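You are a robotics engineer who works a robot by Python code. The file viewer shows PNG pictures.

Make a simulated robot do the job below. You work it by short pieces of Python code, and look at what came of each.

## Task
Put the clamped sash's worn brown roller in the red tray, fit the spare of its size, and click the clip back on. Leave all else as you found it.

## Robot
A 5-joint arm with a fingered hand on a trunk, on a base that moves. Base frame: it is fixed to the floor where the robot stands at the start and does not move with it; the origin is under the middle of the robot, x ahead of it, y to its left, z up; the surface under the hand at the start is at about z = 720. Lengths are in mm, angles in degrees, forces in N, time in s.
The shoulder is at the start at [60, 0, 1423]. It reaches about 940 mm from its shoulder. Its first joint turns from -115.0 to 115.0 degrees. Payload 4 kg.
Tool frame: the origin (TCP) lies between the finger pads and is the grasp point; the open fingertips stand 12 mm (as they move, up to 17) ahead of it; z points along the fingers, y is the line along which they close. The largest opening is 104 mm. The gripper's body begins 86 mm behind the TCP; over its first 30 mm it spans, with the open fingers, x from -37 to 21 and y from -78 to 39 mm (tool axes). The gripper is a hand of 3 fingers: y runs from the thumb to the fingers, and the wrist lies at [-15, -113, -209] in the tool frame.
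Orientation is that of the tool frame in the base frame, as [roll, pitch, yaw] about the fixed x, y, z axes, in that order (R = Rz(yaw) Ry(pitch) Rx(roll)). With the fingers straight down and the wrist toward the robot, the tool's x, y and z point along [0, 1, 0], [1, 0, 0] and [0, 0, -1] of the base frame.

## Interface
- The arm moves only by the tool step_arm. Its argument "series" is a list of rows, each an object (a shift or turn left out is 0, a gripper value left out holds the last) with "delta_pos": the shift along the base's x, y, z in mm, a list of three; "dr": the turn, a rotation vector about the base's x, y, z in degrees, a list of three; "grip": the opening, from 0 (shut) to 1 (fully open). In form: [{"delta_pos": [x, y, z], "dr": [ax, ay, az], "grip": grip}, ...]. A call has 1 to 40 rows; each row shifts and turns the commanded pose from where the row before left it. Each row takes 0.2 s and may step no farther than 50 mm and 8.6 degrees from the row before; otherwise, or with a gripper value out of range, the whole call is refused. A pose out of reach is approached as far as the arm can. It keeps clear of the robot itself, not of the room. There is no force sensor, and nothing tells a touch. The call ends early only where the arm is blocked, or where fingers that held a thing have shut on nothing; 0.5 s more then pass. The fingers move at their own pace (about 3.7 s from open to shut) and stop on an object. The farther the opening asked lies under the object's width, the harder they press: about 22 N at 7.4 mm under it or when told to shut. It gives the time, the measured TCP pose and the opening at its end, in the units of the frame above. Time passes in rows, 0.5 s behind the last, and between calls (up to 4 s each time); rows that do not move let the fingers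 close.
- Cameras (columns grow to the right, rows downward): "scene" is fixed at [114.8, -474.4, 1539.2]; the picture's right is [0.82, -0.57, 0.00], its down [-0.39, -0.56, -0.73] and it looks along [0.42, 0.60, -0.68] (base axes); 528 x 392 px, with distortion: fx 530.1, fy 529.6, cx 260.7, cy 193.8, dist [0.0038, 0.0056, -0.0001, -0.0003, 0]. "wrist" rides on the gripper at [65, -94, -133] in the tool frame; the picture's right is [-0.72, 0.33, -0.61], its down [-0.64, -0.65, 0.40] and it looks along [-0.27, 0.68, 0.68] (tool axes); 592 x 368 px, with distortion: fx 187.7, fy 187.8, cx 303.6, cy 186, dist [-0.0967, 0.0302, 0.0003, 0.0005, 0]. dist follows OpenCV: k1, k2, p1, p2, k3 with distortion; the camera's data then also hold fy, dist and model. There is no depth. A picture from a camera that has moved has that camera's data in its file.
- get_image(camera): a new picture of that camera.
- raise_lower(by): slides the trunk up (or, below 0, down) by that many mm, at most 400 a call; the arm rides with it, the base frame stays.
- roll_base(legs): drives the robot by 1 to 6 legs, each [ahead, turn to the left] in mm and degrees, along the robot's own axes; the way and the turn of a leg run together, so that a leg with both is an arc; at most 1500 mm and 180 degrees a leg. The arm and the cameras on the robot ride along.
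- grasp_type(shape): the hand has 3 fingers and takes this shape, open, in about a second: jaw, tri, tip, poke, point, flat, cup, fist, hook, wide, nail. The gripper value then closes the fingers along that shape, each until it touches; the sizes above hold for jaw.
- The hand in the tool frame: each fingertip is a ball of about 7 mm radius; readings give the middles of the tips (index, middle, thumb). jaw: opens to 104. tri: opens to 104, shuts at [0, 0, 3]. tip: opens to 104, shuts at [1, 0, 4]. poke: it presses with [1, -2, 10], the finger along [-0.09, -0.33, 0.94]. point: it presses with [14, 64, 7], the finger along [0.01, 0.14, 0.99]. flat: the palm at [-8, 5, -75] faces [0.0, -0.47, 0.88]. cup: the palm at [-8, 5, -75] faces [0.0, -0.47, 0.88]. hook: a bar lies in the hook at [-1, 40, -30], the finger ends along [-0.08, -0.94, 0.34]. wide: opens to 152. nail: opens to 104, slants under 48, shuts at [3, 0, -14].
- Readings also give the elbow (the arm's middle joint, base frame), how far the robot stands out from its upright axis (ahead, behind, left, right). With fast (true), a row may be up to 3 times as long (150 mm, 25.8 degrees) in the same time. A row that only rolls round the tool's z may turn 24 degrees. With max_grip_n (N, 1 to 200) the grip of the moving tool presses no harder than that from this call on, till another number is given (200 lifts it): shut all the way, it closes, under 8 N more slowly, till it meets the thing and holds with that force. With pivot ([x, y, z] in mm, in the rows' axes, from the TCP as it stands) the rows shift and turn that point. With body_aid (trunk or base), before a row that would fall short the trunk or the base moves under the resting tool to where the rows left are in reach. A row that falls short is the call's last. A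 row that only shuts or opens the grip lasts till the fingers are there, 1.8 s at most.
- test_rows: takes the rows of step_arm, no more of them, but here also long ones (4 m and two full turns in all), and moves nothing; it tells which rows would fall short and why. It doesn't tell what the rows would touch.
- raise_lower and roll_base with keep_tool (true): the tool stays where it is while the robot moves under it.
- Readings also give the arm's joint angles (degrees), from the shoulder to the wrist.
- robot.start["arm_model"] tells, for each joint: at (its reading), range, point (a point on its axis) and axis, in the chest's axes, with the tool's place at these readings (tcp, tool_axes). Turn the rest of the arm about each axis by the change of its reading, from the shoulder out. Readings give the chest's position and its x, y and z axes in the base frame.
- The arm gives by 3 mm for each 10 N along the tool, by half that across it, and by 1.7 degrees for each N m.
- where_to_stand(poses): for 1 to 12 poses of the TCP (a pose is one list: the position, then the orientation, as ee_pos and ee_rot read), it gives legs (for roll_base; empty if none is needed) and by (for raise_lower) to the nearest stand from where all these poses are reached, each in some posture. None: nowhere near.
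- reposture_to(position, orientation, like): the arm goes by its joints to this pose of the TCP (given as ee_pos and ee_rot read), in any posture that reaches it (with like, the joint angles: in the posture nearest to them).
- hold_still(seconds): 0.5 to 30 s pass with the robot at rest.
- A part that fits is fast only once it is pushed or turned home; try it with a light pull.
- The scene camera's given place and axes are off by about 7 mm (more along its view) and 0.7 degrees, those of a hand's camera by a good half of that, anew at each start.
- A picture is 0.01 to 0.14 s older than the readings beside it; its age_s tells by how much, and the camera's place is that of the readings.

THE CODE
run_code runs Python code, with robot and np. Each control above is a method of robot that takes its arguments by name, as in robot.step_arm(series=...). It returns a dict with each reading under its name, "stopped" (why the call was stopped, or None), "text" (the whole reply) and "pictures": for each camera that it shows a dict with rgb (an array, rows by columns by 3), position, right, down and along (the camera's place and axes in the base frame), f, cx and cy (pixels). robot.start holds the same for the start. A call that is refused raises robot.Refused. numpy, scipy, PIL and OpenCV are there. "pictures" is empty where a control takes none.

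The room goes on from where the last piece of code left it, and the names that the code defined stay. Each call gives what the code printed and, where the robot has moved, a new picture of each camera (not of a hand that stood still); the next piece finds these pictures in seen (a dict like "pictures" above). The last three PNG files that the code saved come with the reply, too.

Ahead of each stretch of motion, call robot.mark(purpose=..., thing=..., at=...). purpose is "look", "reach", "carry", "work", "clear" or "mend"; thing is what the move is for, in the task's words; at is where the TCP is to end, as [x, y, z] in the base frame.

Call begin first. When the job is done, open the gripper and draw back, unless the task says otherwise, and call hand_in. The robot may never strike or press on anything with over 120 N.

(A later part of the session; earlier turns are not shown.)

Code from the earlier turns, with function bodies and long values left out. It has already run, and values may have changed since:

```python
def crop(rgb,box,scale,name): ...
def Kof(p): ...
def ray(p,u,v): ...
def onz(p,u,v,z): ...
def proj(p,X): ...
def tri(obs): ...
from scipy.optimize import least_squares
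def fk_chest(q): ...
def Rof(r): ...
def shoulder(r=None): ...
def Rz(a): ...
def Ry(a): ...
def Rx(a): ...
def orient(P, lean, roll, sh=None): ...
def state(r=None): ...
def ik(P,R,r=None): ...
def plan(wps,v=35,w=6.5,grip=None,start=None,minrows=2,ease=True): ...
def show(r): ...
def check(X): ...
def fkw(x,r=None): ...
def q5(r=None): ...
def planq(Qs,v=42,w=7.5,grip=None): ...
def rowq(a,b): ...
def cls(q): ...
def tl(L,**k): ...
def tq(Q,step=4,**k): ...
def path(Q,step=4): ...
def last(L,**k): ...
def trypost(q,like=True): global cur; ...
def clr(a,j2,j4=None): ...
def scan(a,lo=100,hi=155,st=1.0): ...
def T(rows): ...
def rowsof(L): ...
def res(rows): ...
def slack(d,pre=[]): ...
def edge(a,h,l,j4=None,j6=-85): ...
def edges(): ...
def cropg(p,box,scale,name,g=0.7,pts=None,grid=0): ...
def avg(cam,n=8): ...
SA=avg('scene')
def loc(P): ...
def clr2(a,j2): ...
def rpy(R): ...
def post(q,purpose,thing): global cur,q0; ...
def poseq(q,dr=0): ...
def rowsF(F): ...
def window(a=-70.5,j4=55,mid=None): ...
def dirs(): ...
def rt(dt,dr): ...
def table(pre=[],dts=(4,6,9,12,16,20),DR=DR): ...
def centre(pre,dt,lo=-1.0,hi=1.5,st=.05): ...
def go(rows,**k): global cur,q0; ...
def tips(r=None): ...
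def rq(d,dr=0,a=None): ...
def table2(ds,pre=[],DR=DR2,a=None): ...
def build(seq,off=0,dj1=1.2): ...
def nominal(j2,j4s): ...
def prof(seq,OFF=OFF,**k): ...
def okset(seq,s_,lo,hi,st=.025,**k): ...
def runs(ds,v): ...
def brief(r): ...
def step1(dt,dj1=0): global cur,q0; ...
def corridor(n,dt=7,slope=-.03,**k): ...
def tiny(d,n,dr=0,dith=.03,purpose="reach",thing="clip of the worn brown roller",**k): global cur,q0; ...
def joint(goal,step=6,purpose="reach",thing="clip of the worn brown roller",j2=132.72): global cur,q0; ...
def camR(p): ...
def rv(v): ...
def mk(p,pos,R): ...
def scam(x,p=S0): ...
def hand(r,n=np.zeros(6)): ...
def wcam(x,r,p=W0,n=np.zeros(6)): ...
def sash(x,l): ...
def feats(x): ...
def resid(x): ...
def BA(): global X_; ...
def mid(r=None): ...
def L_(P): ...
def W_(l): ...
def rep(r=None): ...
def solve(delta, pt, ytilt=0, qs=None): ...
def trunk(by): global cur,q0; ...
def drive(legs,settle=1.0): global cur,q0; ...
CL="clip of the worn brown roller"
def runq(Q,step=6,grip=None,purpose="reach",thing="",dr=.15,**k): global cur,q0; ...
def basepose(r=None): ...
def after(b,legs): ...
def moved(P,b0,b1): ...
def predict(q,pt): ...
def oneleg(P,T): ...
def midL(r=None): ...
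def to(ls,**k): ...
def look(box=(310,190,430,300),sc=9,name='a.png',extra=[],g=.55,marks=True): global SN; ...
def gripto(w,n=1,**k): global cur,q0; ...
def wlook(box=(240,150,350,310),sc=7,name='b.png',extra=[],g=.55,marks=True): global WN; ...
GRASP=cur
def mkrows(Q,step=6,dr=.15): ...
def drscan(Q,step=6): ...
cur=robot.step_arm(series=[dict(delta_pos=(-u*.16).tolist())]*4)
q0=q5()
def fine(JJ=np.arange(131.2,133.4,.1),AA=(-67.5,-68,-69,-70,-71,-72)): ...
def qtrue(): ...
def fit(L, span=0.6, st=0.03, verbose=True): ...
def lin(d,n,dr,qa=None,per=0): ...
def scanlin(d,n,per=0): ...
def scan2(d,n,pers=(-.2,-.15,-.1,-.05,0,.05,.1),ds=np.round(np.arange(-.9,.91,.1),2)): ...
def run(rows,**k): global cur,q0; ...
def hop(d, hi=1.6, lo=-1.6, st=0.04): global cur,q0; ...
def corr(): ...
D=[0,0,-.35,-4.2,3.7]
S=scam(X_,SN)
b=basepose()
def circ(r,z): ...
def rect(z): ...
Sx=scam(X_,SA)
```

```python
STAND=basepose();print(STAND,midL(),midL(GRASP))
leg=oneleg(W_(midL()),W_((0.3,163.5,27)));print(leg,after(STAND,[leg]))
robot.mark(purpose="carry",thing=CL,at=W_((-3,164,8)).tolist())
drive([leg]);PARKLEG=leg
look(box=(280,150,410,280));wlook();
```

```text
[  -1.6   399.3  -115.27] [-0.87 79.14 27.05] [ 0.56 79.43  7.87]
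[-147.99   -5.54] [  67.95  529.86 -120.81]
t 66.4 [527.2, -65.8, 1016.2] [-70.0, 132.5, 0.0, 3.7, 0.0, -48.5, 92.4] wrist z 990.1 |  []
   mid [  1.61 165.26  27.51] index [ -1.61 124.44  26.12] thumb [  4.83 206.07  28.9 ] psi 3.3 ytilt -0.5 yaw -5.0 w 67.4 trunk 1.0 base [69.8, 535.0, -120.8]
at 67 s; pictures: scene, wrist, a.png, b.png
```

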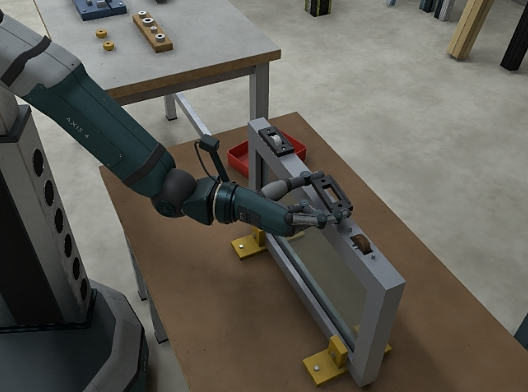

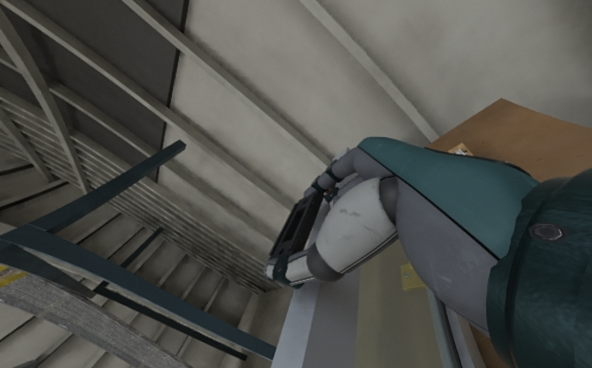

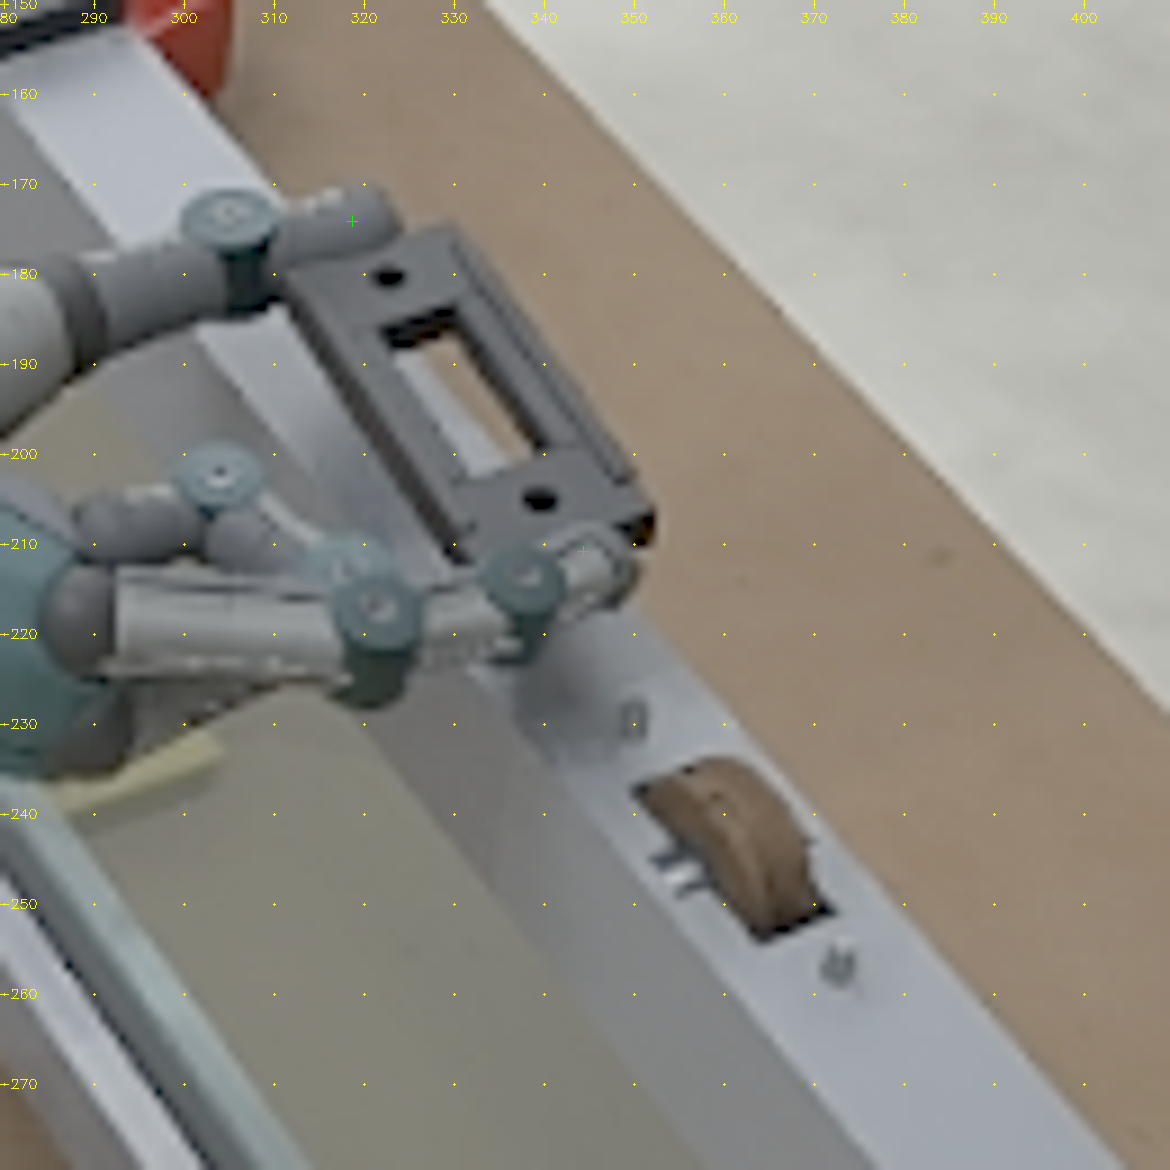

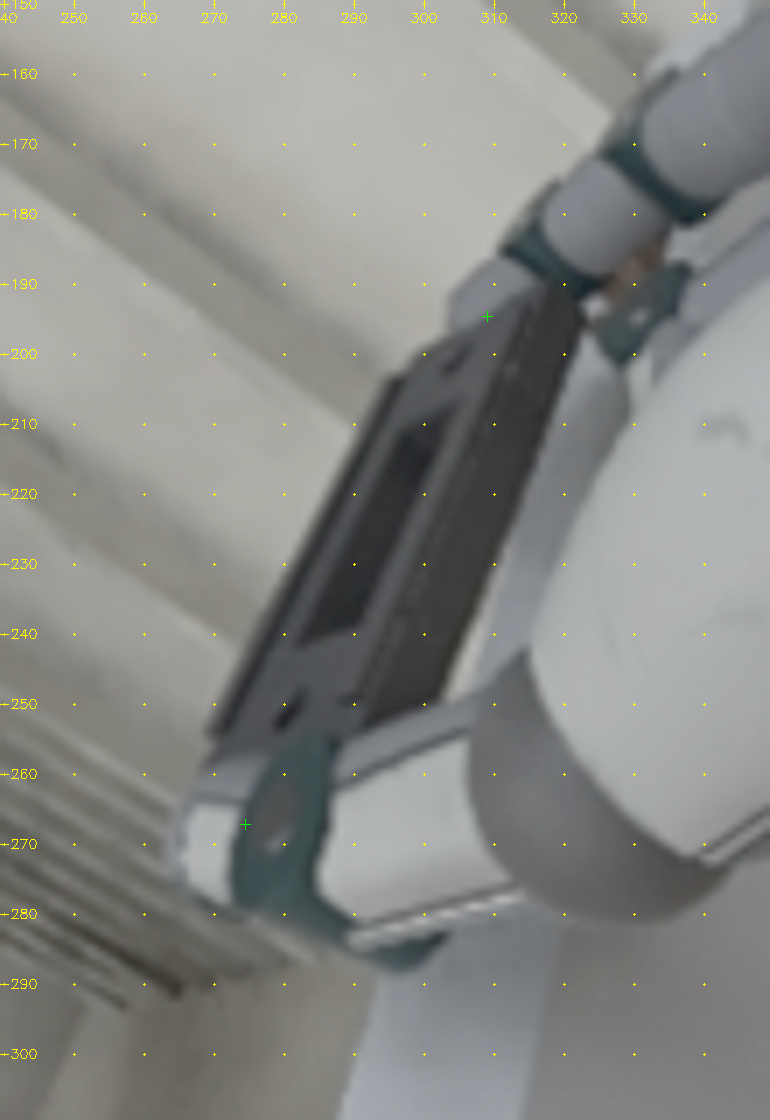

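```python
SBARE=SN
trunk(-19.5);PARK=cur
robot.mark(purpose="clear",thing=CL,at=W_((-3,164,27)).tolist())
gripto(82)
look(box=(280,150,410,280));wlook();SPARK=SN;WPARK=WN;PARK2=cur
```

```text
t 68.4 [526.6, -64.9, 1003.2] [-70.0, 132.3, 0.0, 4.2, 0.0, -48.8, 92.4] wrist z 977.5 | the arm was blocked (arm near the robot's bod []
t 69.3 [528.2, -66.0, 996.6] [-70.0, 132.4, 0.0, 3.7, 0.0, -48.5, 92.4] wrist z 970.6 |  []
   mid [  2.8  164.92   9.53] index [ -0.38 123.66   7.93] thumb [  5.98 206.19  11.12] psi 3.3 ytilt -0.5 yaw -4.9 w 67.7 trunk 21.0 base [69.8, 535.0, -120.8]
t 70.6 [528.0, -65.9, 996.4] [-70.0, 132.4, 0.0, 3.8, 0.0, -48.5, 92.5] wrist z 970.5 |  []
   mid [  3.18 165.04   8.71] index [ -0.5 119.2   6.9] thumb [  6.87 210.88  10.52] psi 3.3 ytilt -0.5 yaw -5.0 w 83.9 trunk 21.0 base [69.8, 535.0, -120.7]
[[-0.5, 44.2, 4.6], [-9.5, -2.6, -47.7], [2.3, -47.8, 4.2]]
at 71 s; pictures: scene, wrist, a.png, b.png
```

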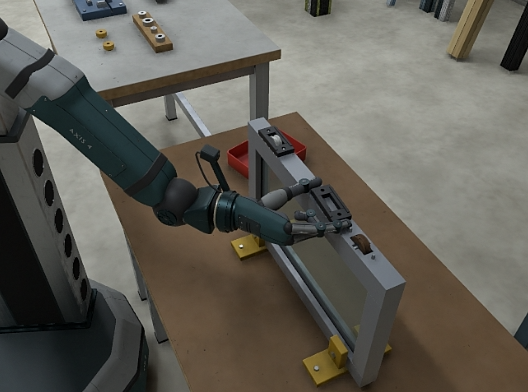

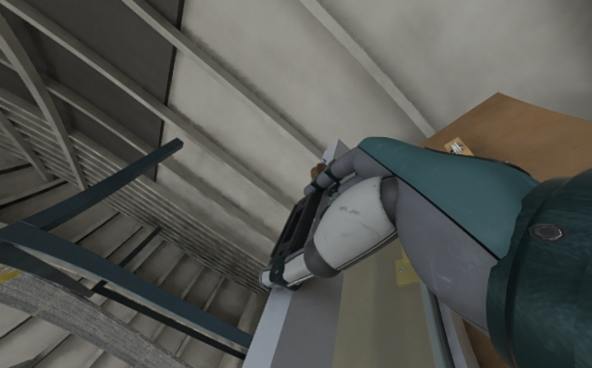

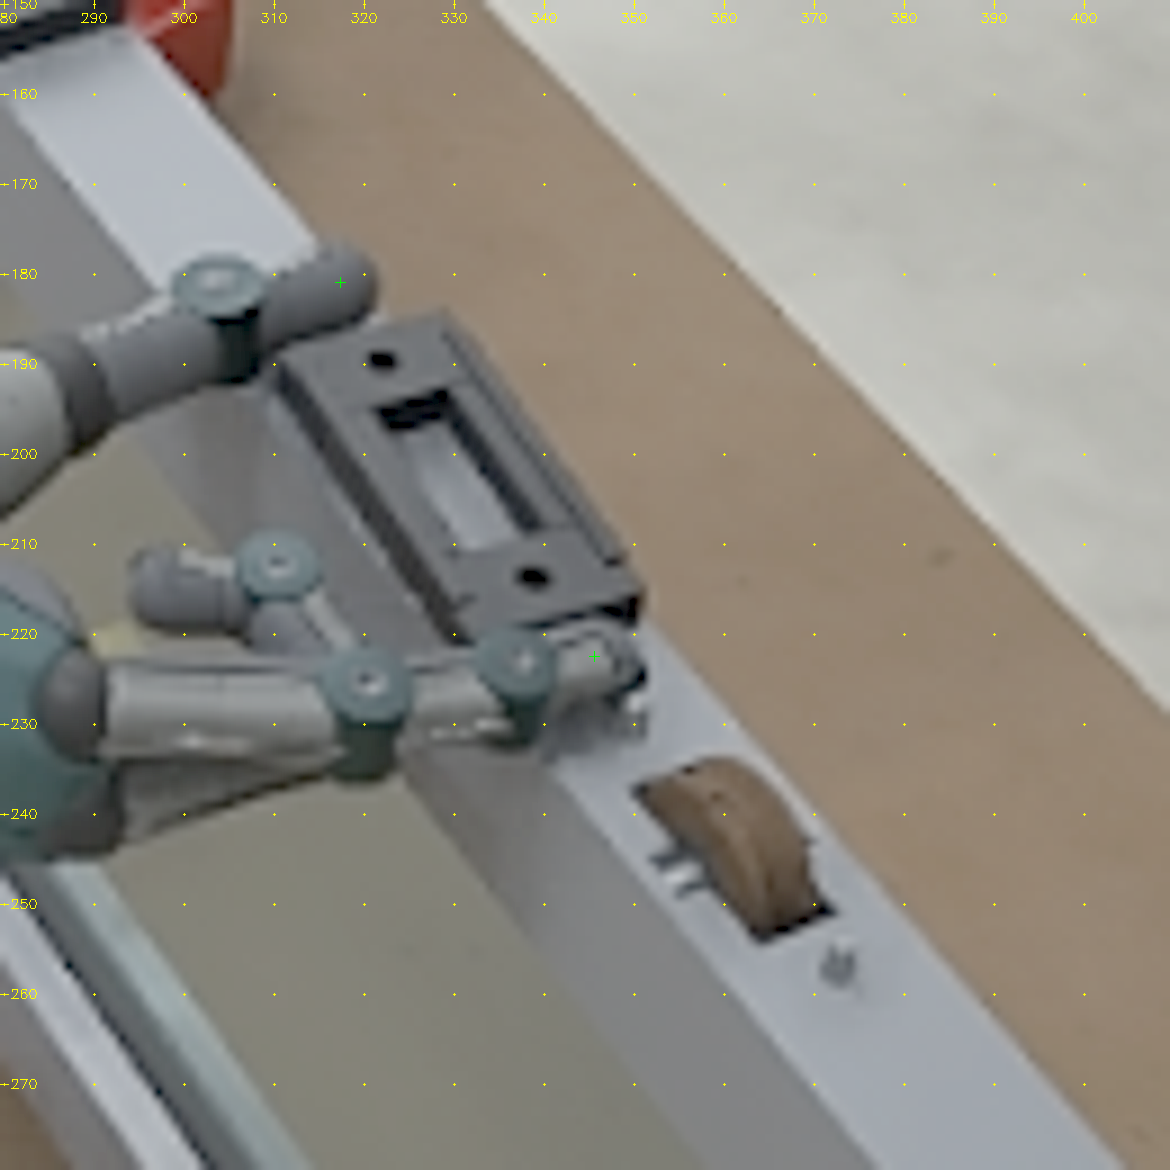

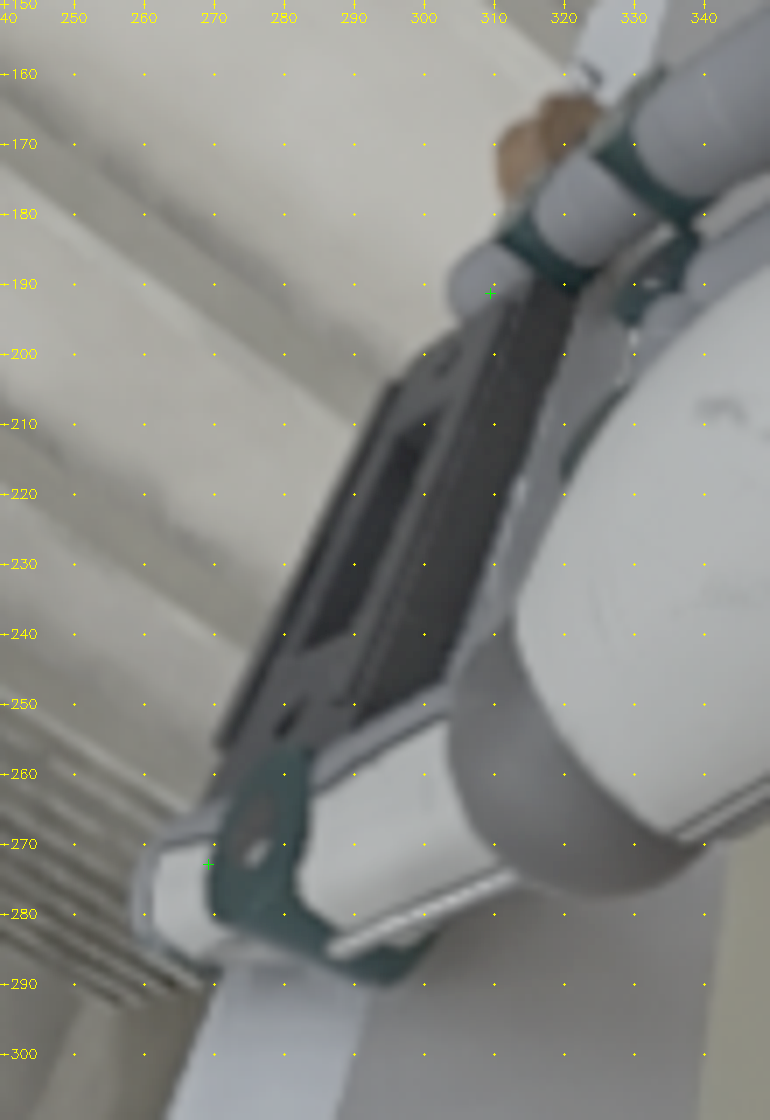

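```python
S=scam(X_,SBARE)
def sl(uv,h=0,S=None): return L_(onz(S or scam(X_),*uv,X_[14]+h))
print('slot',sl((349.7,237.2)),sl((364.2,254.6)),sl((372.7,250.9)),'notch',sl((351.5,244.7)),sl((355.5,249.5)),sl((370.5,243)),'studs',sl((350,231)),sl((372.7,257.8)),[sl((373.3,254.3),h) for h in (5,6,7)])
def ring(c,R,n,a0=-20,a1=200): return [W_((c[0]+n,c[1]+R*np.cos(a),c[2]+R*np.sin(a))) for a in np.radians(np.linspace(a0,a1,40))]
cropg(S,(342,222,382,264),24,'a.png',.6,grid=5)
cropg(S,(342,222,382,264),24,'b.png',.6,grid=5,pts=[ring((0,79.8,-2),16,n,5,175) for n in (-5,5)]+[[W_((-11,79.8,-2)),W_((11,79.8,-2))]])
```

```text
slot [-6.77 97.36  0.  ] [-6.78 61.64  0.  ] [ 7.42 62.02  0.  ] notch [-12.29  84.41   0.  ] [-12.25  74.58   0.  ] [13.09 75.37  0.  ] studs [  0.19 107.22   0.  ] [ 0.28 51.82  0.  ] [array([ 1.48, 53.36,  5.  ]), array([ 0.85, 52.71,  6.  ]), array([ 0.23, 52.06,  7.  ])]
at 71 s; pictures: a.png, b.png
```

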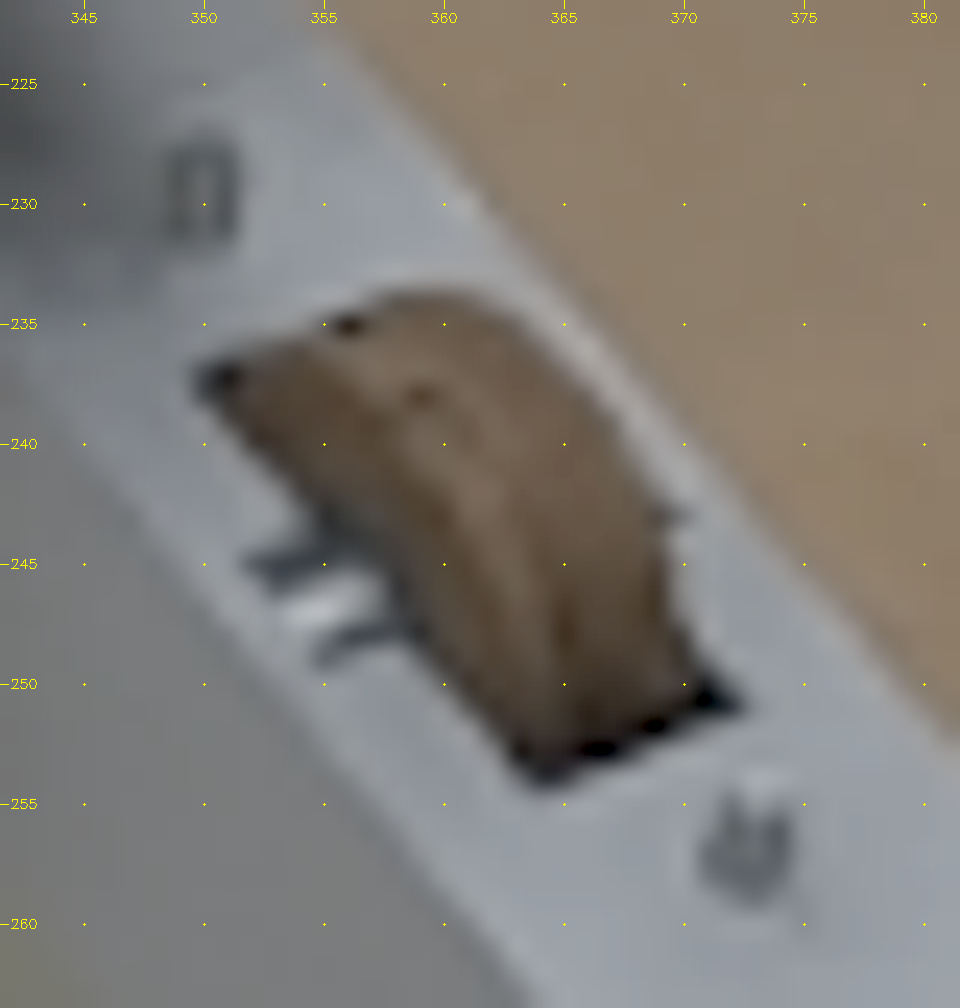

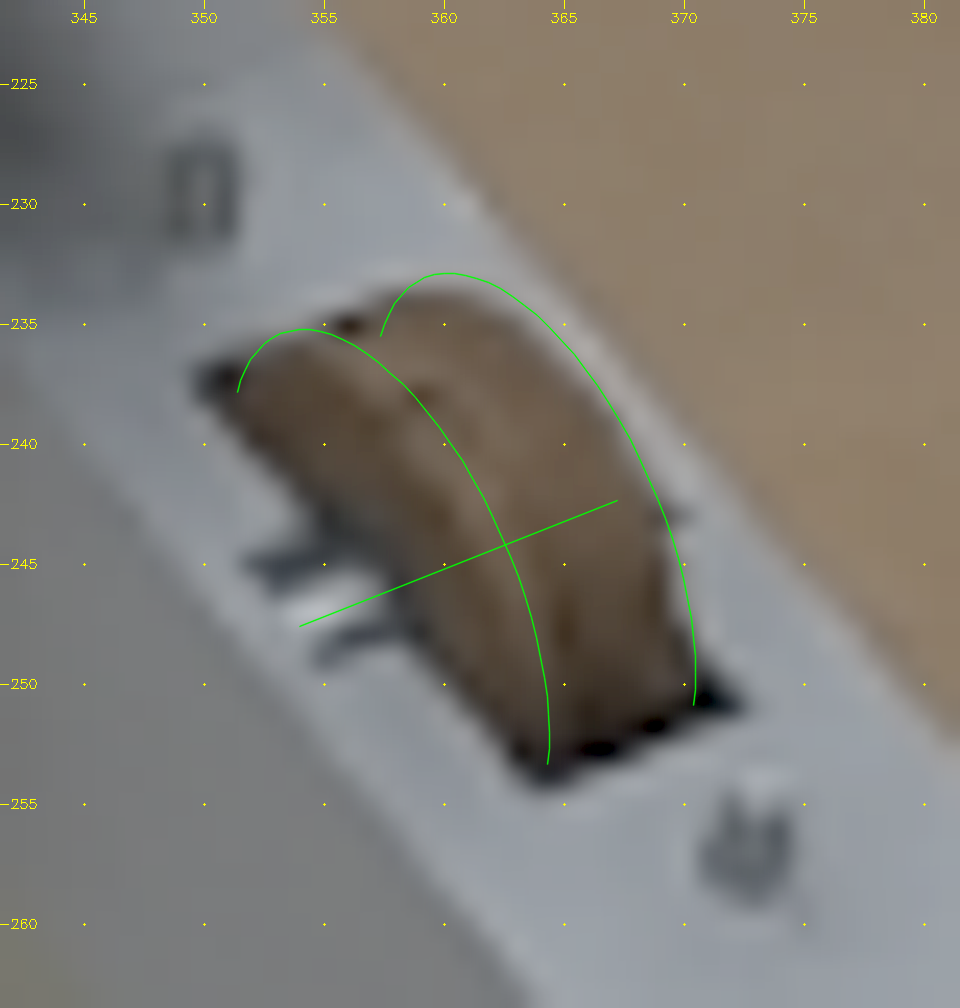

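```python
WO="worn brown roller"
def room(d):
    ds=np.round(np.arange(-1.2,1.21,.06),2);qa=qtrue();out=[]
    for e in ([.55,0,0,0,0],[-.55,0,0,0,0]):
        R_=runs(ds,np.array([0 if res([rq(e,x,qa)])=='OK' else 1 for x in ds]))
        if R_: out.append(max(R_)[1:])
    return (max(o[0] for o in out),min(o[1] for o in out)) if out else (0,0)
def ang(r=None):
    R=Rof(r or cur);return np.degrees(np.arcsin(R[2,2])),np.degrees(np.arcsin(R[2,1]))
def dq_for(psi,yt=0,j1=None,dj4=0):
    qa=qtrue();p0,y0=ang();R0=fkw(qa)[1];d1=0 if j1 is None else j1-qa[0]
    def f(x):
        R=fkw(qa+[d1,0,dj4,x[0],x[1]])[1];A=lambda R:np.degrees(np.arcsin(R[2,[2,1]]))
        return A(R)-A(R0)-[psi-p0,yt-y0]
    x=least_squares(f,[0,0]).x;return np.array([d1,0,dj4,*x])
def pitch(psi,yt=0,j1=None,grip=None,tol=.35,tries=7):
    global cur,q0
    for k in range(tries):
        d=dq_for(psi,yt,j1);qa=qtrue();dist=np.linalg.norm(fkw(qa+d)[0]-fkw(qa)[0])
        if abs(d[3])<tol and abs(d[0])<.08 and abs(d[4])<1: break
        lo,hi=room(d);print('  left %.1f mm, room'%dist,lo,hi)
        if hi<.3 and lo<-.25: rows=[dict(delta_pos=(dirs()[0]*max(-.6,.8*lo)).tolist())]
        else:
            n=max(1,int(np.ceil(dist/6.5)));a=min(max(lo,0)+.15,(lo+hi)/2);per=max(0,min(.05,(hi-.15-a)/max(n-1,1)))
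            rows=lin(d,n,a,per=per)
        if grip is not None:
            for r in rows: r['grip']=grip/104
        cur=robot.step_arm(series=rows);q0=q5();brief(cur)
    rep()
trunk(20)
robot.mark(purpose="reach",thing=WO,at=W_((-3,79.5,10)).tolist())
pitch(5.0,0,grip=28)
```

```text
t 71.5 [527.4, -67.0, 1014.4] [-70.0, 132.5, 0.0, 3.6, 0.0, -48.4, 92.4] wrist z 988.6 |  []
   mid [  2.08 162.43  25.81] index [ -1.09 114.52  25.75] thumb [  5.26 210.33  25.87] psi 3.2 ytilt -0.4 yaw -4.9 w 82.4 trunk 1.0 base [69.8, 535.0, -120.8]
  left 7.5 mm, room -0.78 0.18
t 73.2 [526.0, -66.0, 1015.2] [-70.0, 133.2, 0.0, 2.3, 0.0, -47.8, 92.4] wrist z 989.0 |  []
  left 7.2 mm, room 0.12 0.6
t 73.8 [525.9, -66.0, 1015.2] [-70.0, 133.2, 0.0, 2.3, 0.0, -47.9, 92.4] wrist z 989.0 | stopped in row 1: the arm was blocked (arm ne []
  left 7.2 mm, room 0.18 1.2
t 74.6 [526.8, -65.6, 1015.6] [-70.0, 132.7, 0.0, 3.4, 0.0, -48.7, 92.5] wrist z 988.2 | stopped in row 2: the arm was blocked (arm ne []
  left 5.9 mm, room 0.18 0.78
t 75.4 [526.3, -64.5, 1021.2] [-70.0, 132.7, 0.0, 3.5, 0.0, -50.1, 92.9] wrist z 988.0 |  []
   mid [  0.36 165.21  33.04] index [ -1.26 143.42  32.61] thumb [  1.98 187.    33.48] psi 4.9 ytilt 0.1 yaw -4.8 w 24.8 trunk 2.0 base [69.8, 535.0, -120.8]
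at 75 s; pictures: scene, wrist
```

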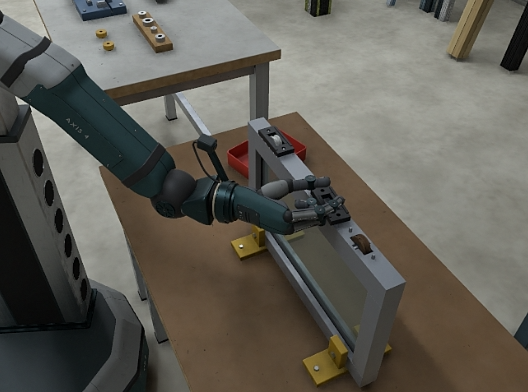

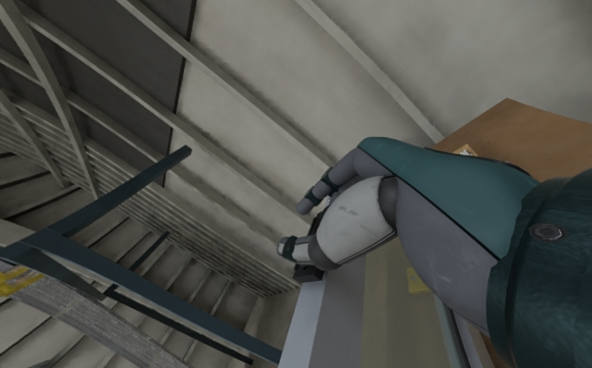

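```python
leg=oneleg(W_(midL()),W_((0.3,79.5,33)));print(leg)
drive([leg]);print(cur['fingertips'])
look(box=(320,195,400,275),sc=13,extra=[[W_((0.3,79.5+d,h)) for h in (10,33)] for d in (-21.8,21.8)]);wlook(box=(260,170,350,290),sc=9,extra=[[W_((0.3,79.5+d,h)) for h in (10,33)] for d in (-21.8,21.8)]);
```

```text
[151.09   5.72]
t 77.3 [512.1, -149.7, 1020.6] [-70.0, 132.4, 0.0, 4.0, 0.0, -50.4, 92.9] wrist z 987.3 |  []
   mid [-0.86 78.65 32.25] index [-0.35 56.8  31.79] thumb [ -1.37 100.49  32.7 ] psi 4.9 ytilt 0.1 yaw 0.8 w 24.8 trunk 2.0 base [-5.2, 394.5, -115.1]
[[-0.1, 21.1, 3.7], [-9.0, -3.9, -46.8], [0.9, -22.6, 3.4]]
at 78 s; pictures: scene, wrist, a.png, b.png
```

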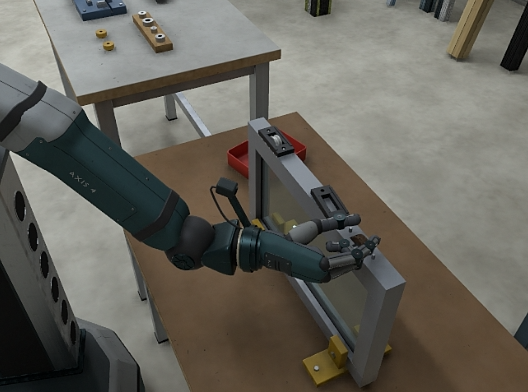

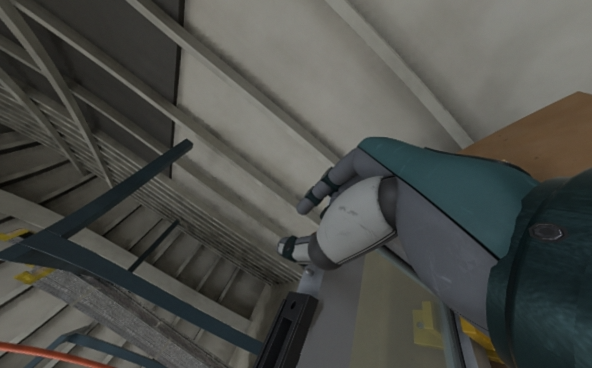

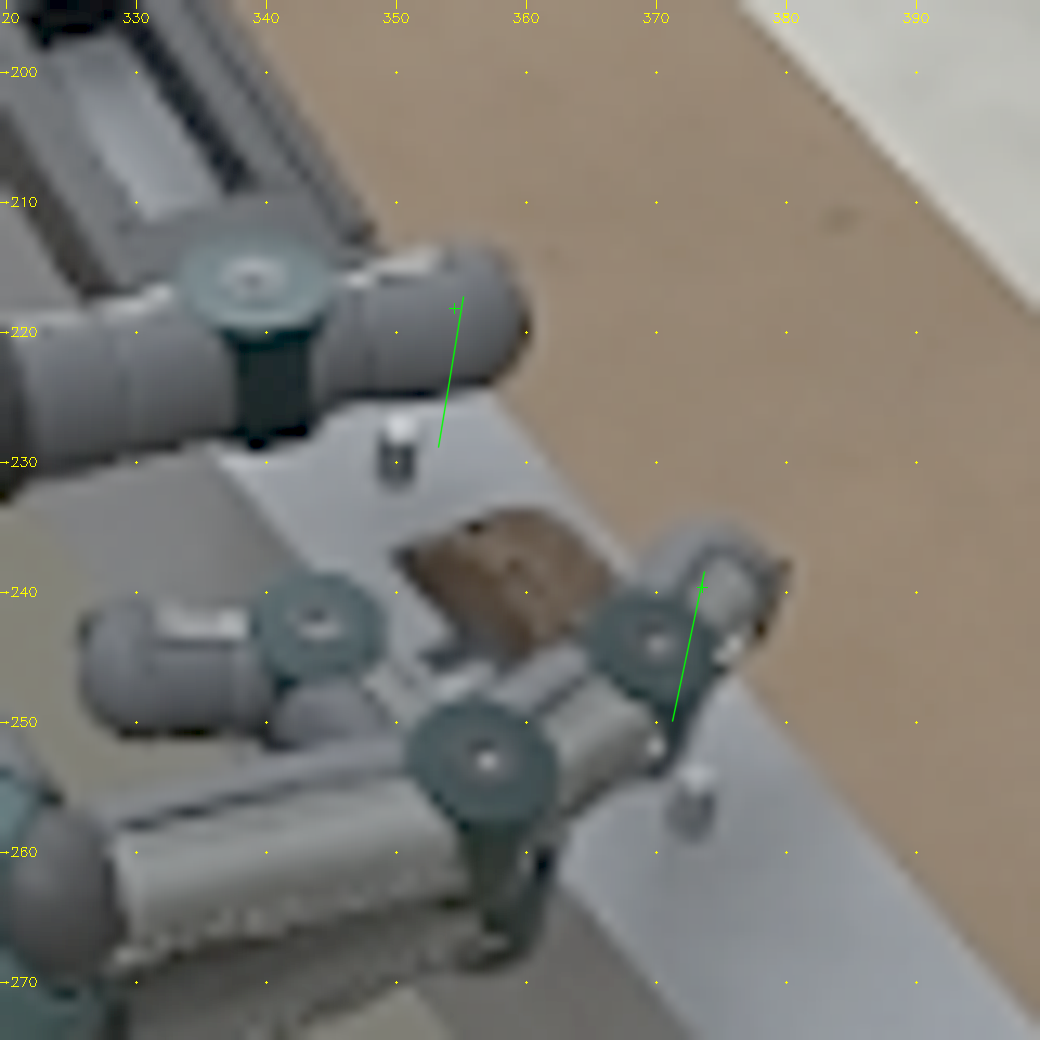

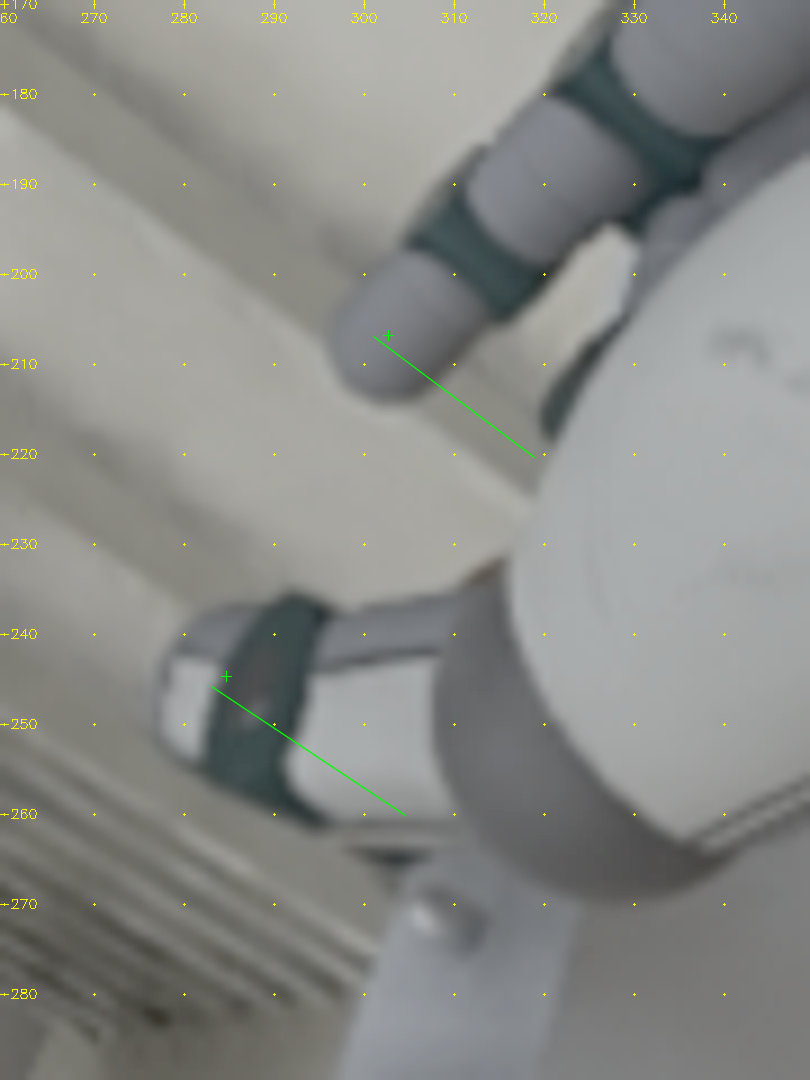

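```python
import inspect
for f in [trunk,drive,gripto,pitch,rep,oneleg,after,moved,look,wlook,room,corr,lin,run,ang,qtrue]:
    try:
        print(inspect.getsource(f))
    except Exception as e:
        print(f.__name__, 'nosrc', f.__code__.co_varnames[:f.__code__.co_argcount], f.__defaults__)
rep()
print(cur['text'])
```

```text
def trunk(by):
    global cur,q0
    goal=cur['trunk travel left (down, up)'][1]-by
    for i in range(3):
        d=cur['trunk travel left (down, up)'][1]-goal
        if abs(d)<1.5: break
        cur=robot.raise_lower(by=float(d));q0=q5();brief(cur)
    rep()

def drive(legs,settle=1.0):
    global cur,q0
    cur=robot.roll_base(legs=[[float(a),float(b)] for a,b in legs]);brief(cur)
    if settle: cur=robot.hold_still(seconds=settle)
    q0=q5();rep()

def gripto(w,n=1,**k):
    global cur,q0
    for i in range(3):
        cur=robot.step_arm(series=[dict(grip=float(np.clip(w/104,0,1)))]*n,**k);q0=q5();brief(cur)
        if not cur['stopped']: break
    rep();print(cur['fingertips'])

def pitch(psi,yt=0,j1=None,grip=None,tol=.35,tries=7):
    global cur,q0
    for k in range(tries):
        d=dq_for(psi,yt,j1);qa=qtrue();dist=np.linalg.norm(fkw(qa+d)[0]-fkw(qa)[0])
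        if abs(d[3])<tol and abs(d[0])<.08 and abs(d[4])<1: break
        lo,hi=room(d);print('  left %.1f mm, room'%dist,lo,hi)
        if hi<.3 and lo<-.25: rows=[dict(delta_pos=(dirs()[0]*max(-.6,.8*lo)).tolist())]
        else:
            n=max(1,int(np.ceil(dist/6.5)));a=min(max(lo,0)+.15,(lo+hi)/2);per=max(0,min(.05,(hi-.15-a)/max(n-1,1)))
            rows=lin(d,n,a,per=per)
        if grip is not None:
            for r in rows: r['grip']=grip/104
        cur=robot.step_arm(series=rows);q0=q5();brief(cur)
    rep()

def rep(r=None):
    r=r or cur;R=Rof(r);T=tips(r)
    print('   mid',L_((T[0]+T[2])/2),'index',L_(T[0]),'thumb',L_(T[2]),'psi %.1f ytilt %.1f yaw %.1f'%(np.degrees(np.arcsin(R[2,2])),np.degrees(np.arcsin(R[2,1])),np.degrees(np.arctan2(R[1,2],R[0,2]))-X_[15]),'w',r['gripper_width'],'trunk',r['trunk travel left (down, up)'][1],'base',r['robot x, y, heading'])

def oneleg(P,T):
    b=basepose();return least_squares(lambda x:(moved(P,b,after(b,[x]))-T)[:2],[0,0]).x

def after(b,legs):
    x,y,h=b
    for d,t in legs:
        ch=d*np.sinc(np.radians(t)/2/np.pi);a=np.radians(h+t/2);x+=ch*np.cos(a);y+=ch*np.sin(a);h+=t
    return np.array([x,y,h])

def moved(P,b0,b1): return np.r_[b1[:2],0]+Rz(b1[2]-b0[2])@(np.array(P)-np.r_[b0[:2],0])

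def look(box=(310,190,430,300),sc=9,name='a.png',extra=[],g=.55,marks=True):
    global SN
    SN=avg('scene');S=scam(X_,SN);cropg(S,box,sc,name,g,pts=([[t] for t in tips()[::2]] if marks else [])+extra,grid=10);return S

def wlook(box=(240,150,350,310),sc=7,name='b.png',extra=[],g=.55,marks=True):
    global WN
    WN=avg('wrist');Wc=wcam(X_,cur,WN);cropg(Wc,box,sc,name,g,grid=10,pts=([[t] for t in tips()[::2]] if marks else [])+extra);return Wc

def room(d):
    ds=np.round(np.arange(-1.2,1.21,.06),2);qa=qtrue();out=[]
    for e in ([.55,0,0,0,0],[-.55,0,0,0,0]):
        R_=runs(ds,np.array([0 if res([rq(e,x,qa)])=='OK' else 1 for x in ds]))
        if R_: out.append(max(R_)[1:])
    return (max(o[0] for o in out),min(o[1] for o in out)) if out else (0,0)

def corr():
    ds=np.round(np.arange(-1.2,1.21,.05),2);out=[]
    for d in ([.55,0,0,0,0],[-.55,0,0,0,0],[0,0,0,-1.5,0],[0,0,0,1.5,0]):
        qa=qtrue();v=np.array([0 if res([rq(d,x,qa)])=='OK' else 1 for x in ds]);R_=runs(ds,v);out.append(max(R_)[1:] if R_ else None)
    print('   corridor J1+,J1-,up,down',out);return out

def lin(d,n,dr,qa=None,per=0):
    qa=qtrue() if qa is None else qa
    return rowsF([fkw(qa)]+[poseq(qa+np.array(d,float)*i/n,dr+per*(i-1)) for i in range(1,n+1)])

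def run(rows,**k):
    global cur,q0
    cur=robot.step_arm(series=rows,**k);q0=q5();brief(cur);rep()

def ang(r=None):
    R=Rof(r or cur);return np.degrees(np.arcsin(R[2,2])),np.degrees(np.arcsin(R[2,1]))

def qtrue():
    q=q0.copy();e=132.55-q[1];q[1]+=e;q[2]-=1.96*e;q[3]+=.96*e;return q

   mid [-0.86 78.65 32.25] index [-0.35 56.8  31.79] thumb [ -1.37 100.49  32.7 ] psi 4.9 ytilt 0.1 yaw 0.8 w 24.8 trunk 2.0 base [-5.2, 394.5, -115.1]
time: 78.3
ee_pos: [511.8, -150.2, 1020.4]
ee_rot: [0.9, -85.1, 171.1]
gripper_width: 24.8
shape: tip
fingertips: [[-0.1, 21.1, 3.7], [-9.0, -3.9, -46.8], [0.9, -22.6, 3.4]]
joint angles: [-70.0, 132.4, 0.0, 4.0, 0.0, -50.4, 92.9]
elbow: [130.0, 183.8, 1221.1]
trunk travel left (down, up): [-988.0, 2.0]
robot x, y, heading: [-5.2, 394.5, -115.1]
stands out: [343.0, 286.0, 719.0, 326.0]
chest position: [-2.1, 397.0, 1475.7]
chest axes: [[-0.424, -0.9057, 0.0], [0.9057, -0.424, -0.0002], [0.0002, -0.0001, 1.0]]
at 78 s; pictures: none, as the robot has not moved
```

```python
S=look((300,160,440,300),7)
Wc=wlook((220,130,400,330),5)
from PIL import Image
Image.fromarray(np.clip(SN['rgb'],0,255).astype('uint8')).resize((1056,784),Image.BICUBIC).save('c.png')
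print(CL,WO)
```

```text
clip of the worn brown roller worn brown roller
at 78 s; pictures: a.png, b.png, c.png
```

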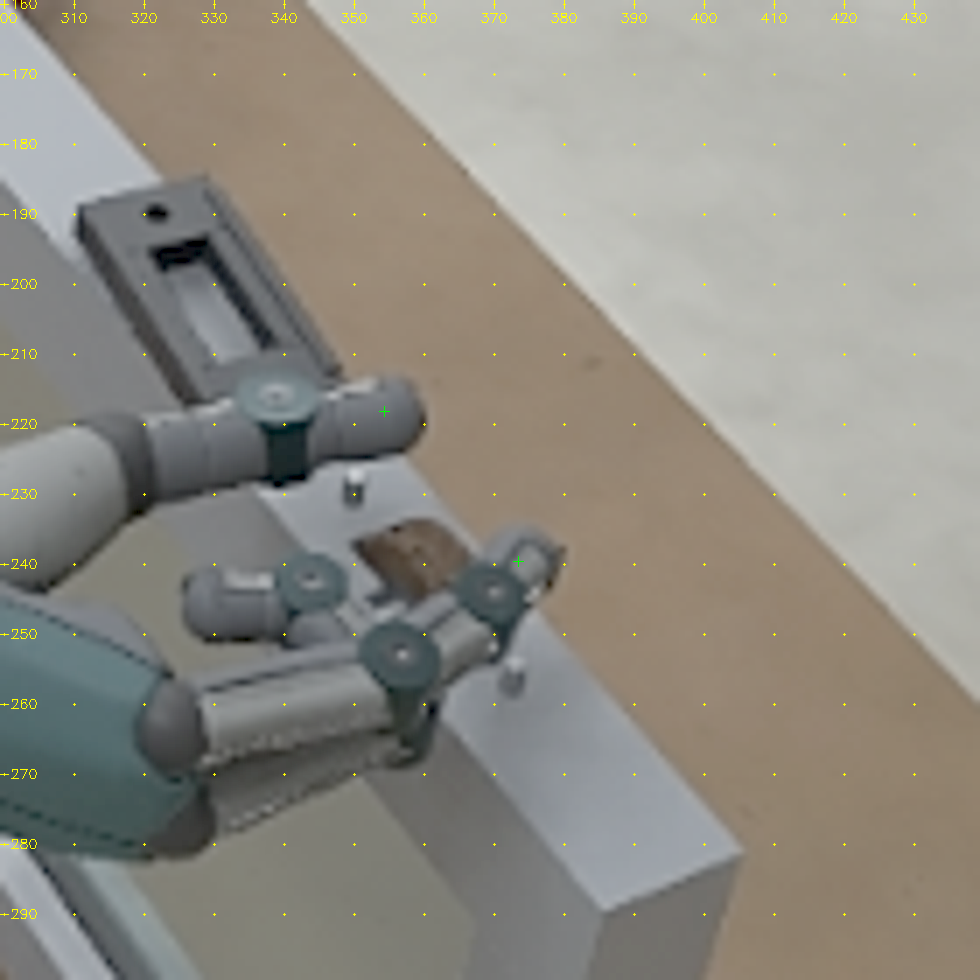

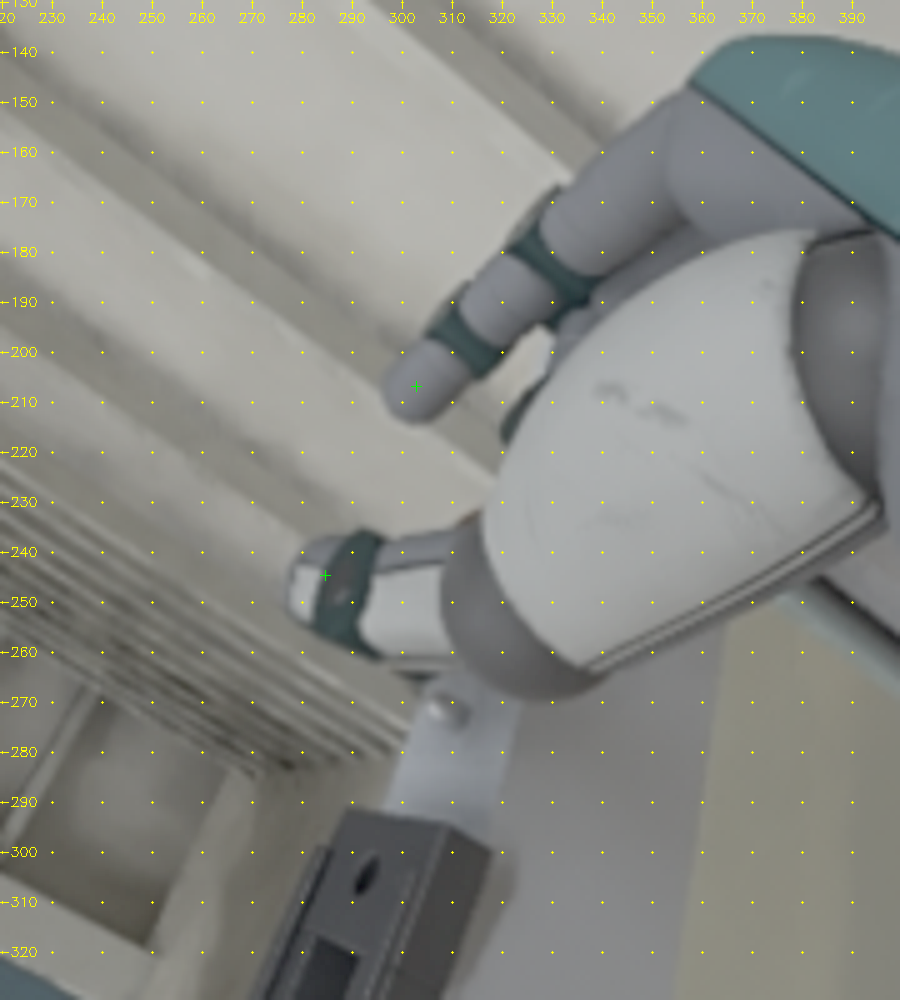

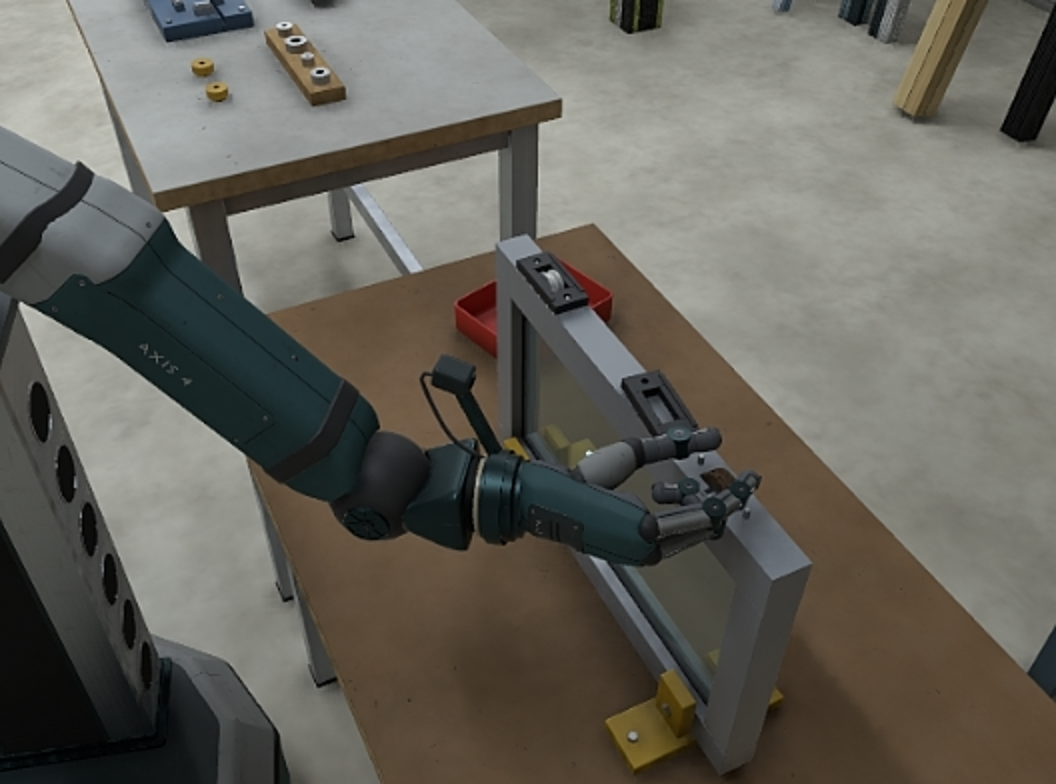

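```python
robot.mark(purpose='reach',thing=WO,at=W_(np.array([-4,79,10.])).round(1).tolist())
gripto(24.5)
trunk(-21.5)
cur=robot.hold_still(seconds=0.5);q0=q5();rep()
S=look((320,200,400,280),12)
Wc=wlook((250,180,350,300),8)
```

```text
t 78.7 [511.9, -150.2, 1020.4] [-70.0, 132.4, 0.0, 4.0, 0.0, -50.4, 92.9] wrist z 987.3 |  []
   mid [-0.75 78.41 31.59] index [-0.15 58.32 31.5 ] thumb [-1.36 98.5  31.69] psi 4.9 ytilt 0.1 yaw 0.8 w 22.4 trunk 2.0 base [-5.2, 394.5, -115.1]
[[-0.4, 19.6, 3.8], [-9.0, -3.9, -46.8], [-0.1, -20.6, 3.2]]
t 79.7 [511.6, -150.1, 1000.2] [-70.0, 132.5, 0.0, 3.8, 0.0, -50.3, 92.9] wrist z 967.1 |  []
   mid [-1.02 78.96 11.95] index [-0.58 60.07 12.39] thumb [-1.46 97.86 11.51] psi 4.9 ytilt 0.1 yaw 0.8 w 22.0 trunk 23.0 base [-5.2, 394.5, -115.1]
   mid [-1.05 79.17 12.15] index [-0.58 60.28 12.62] thumb [-1.52 98.06 11.67] psi 4.9 ytilt 0.2 yaw 0.9 w 25.7 trunk 23.0 base [-5.2, 394.5, -115.1]
at 80 s; pictures: scene, wrist, a.png, b.png
```

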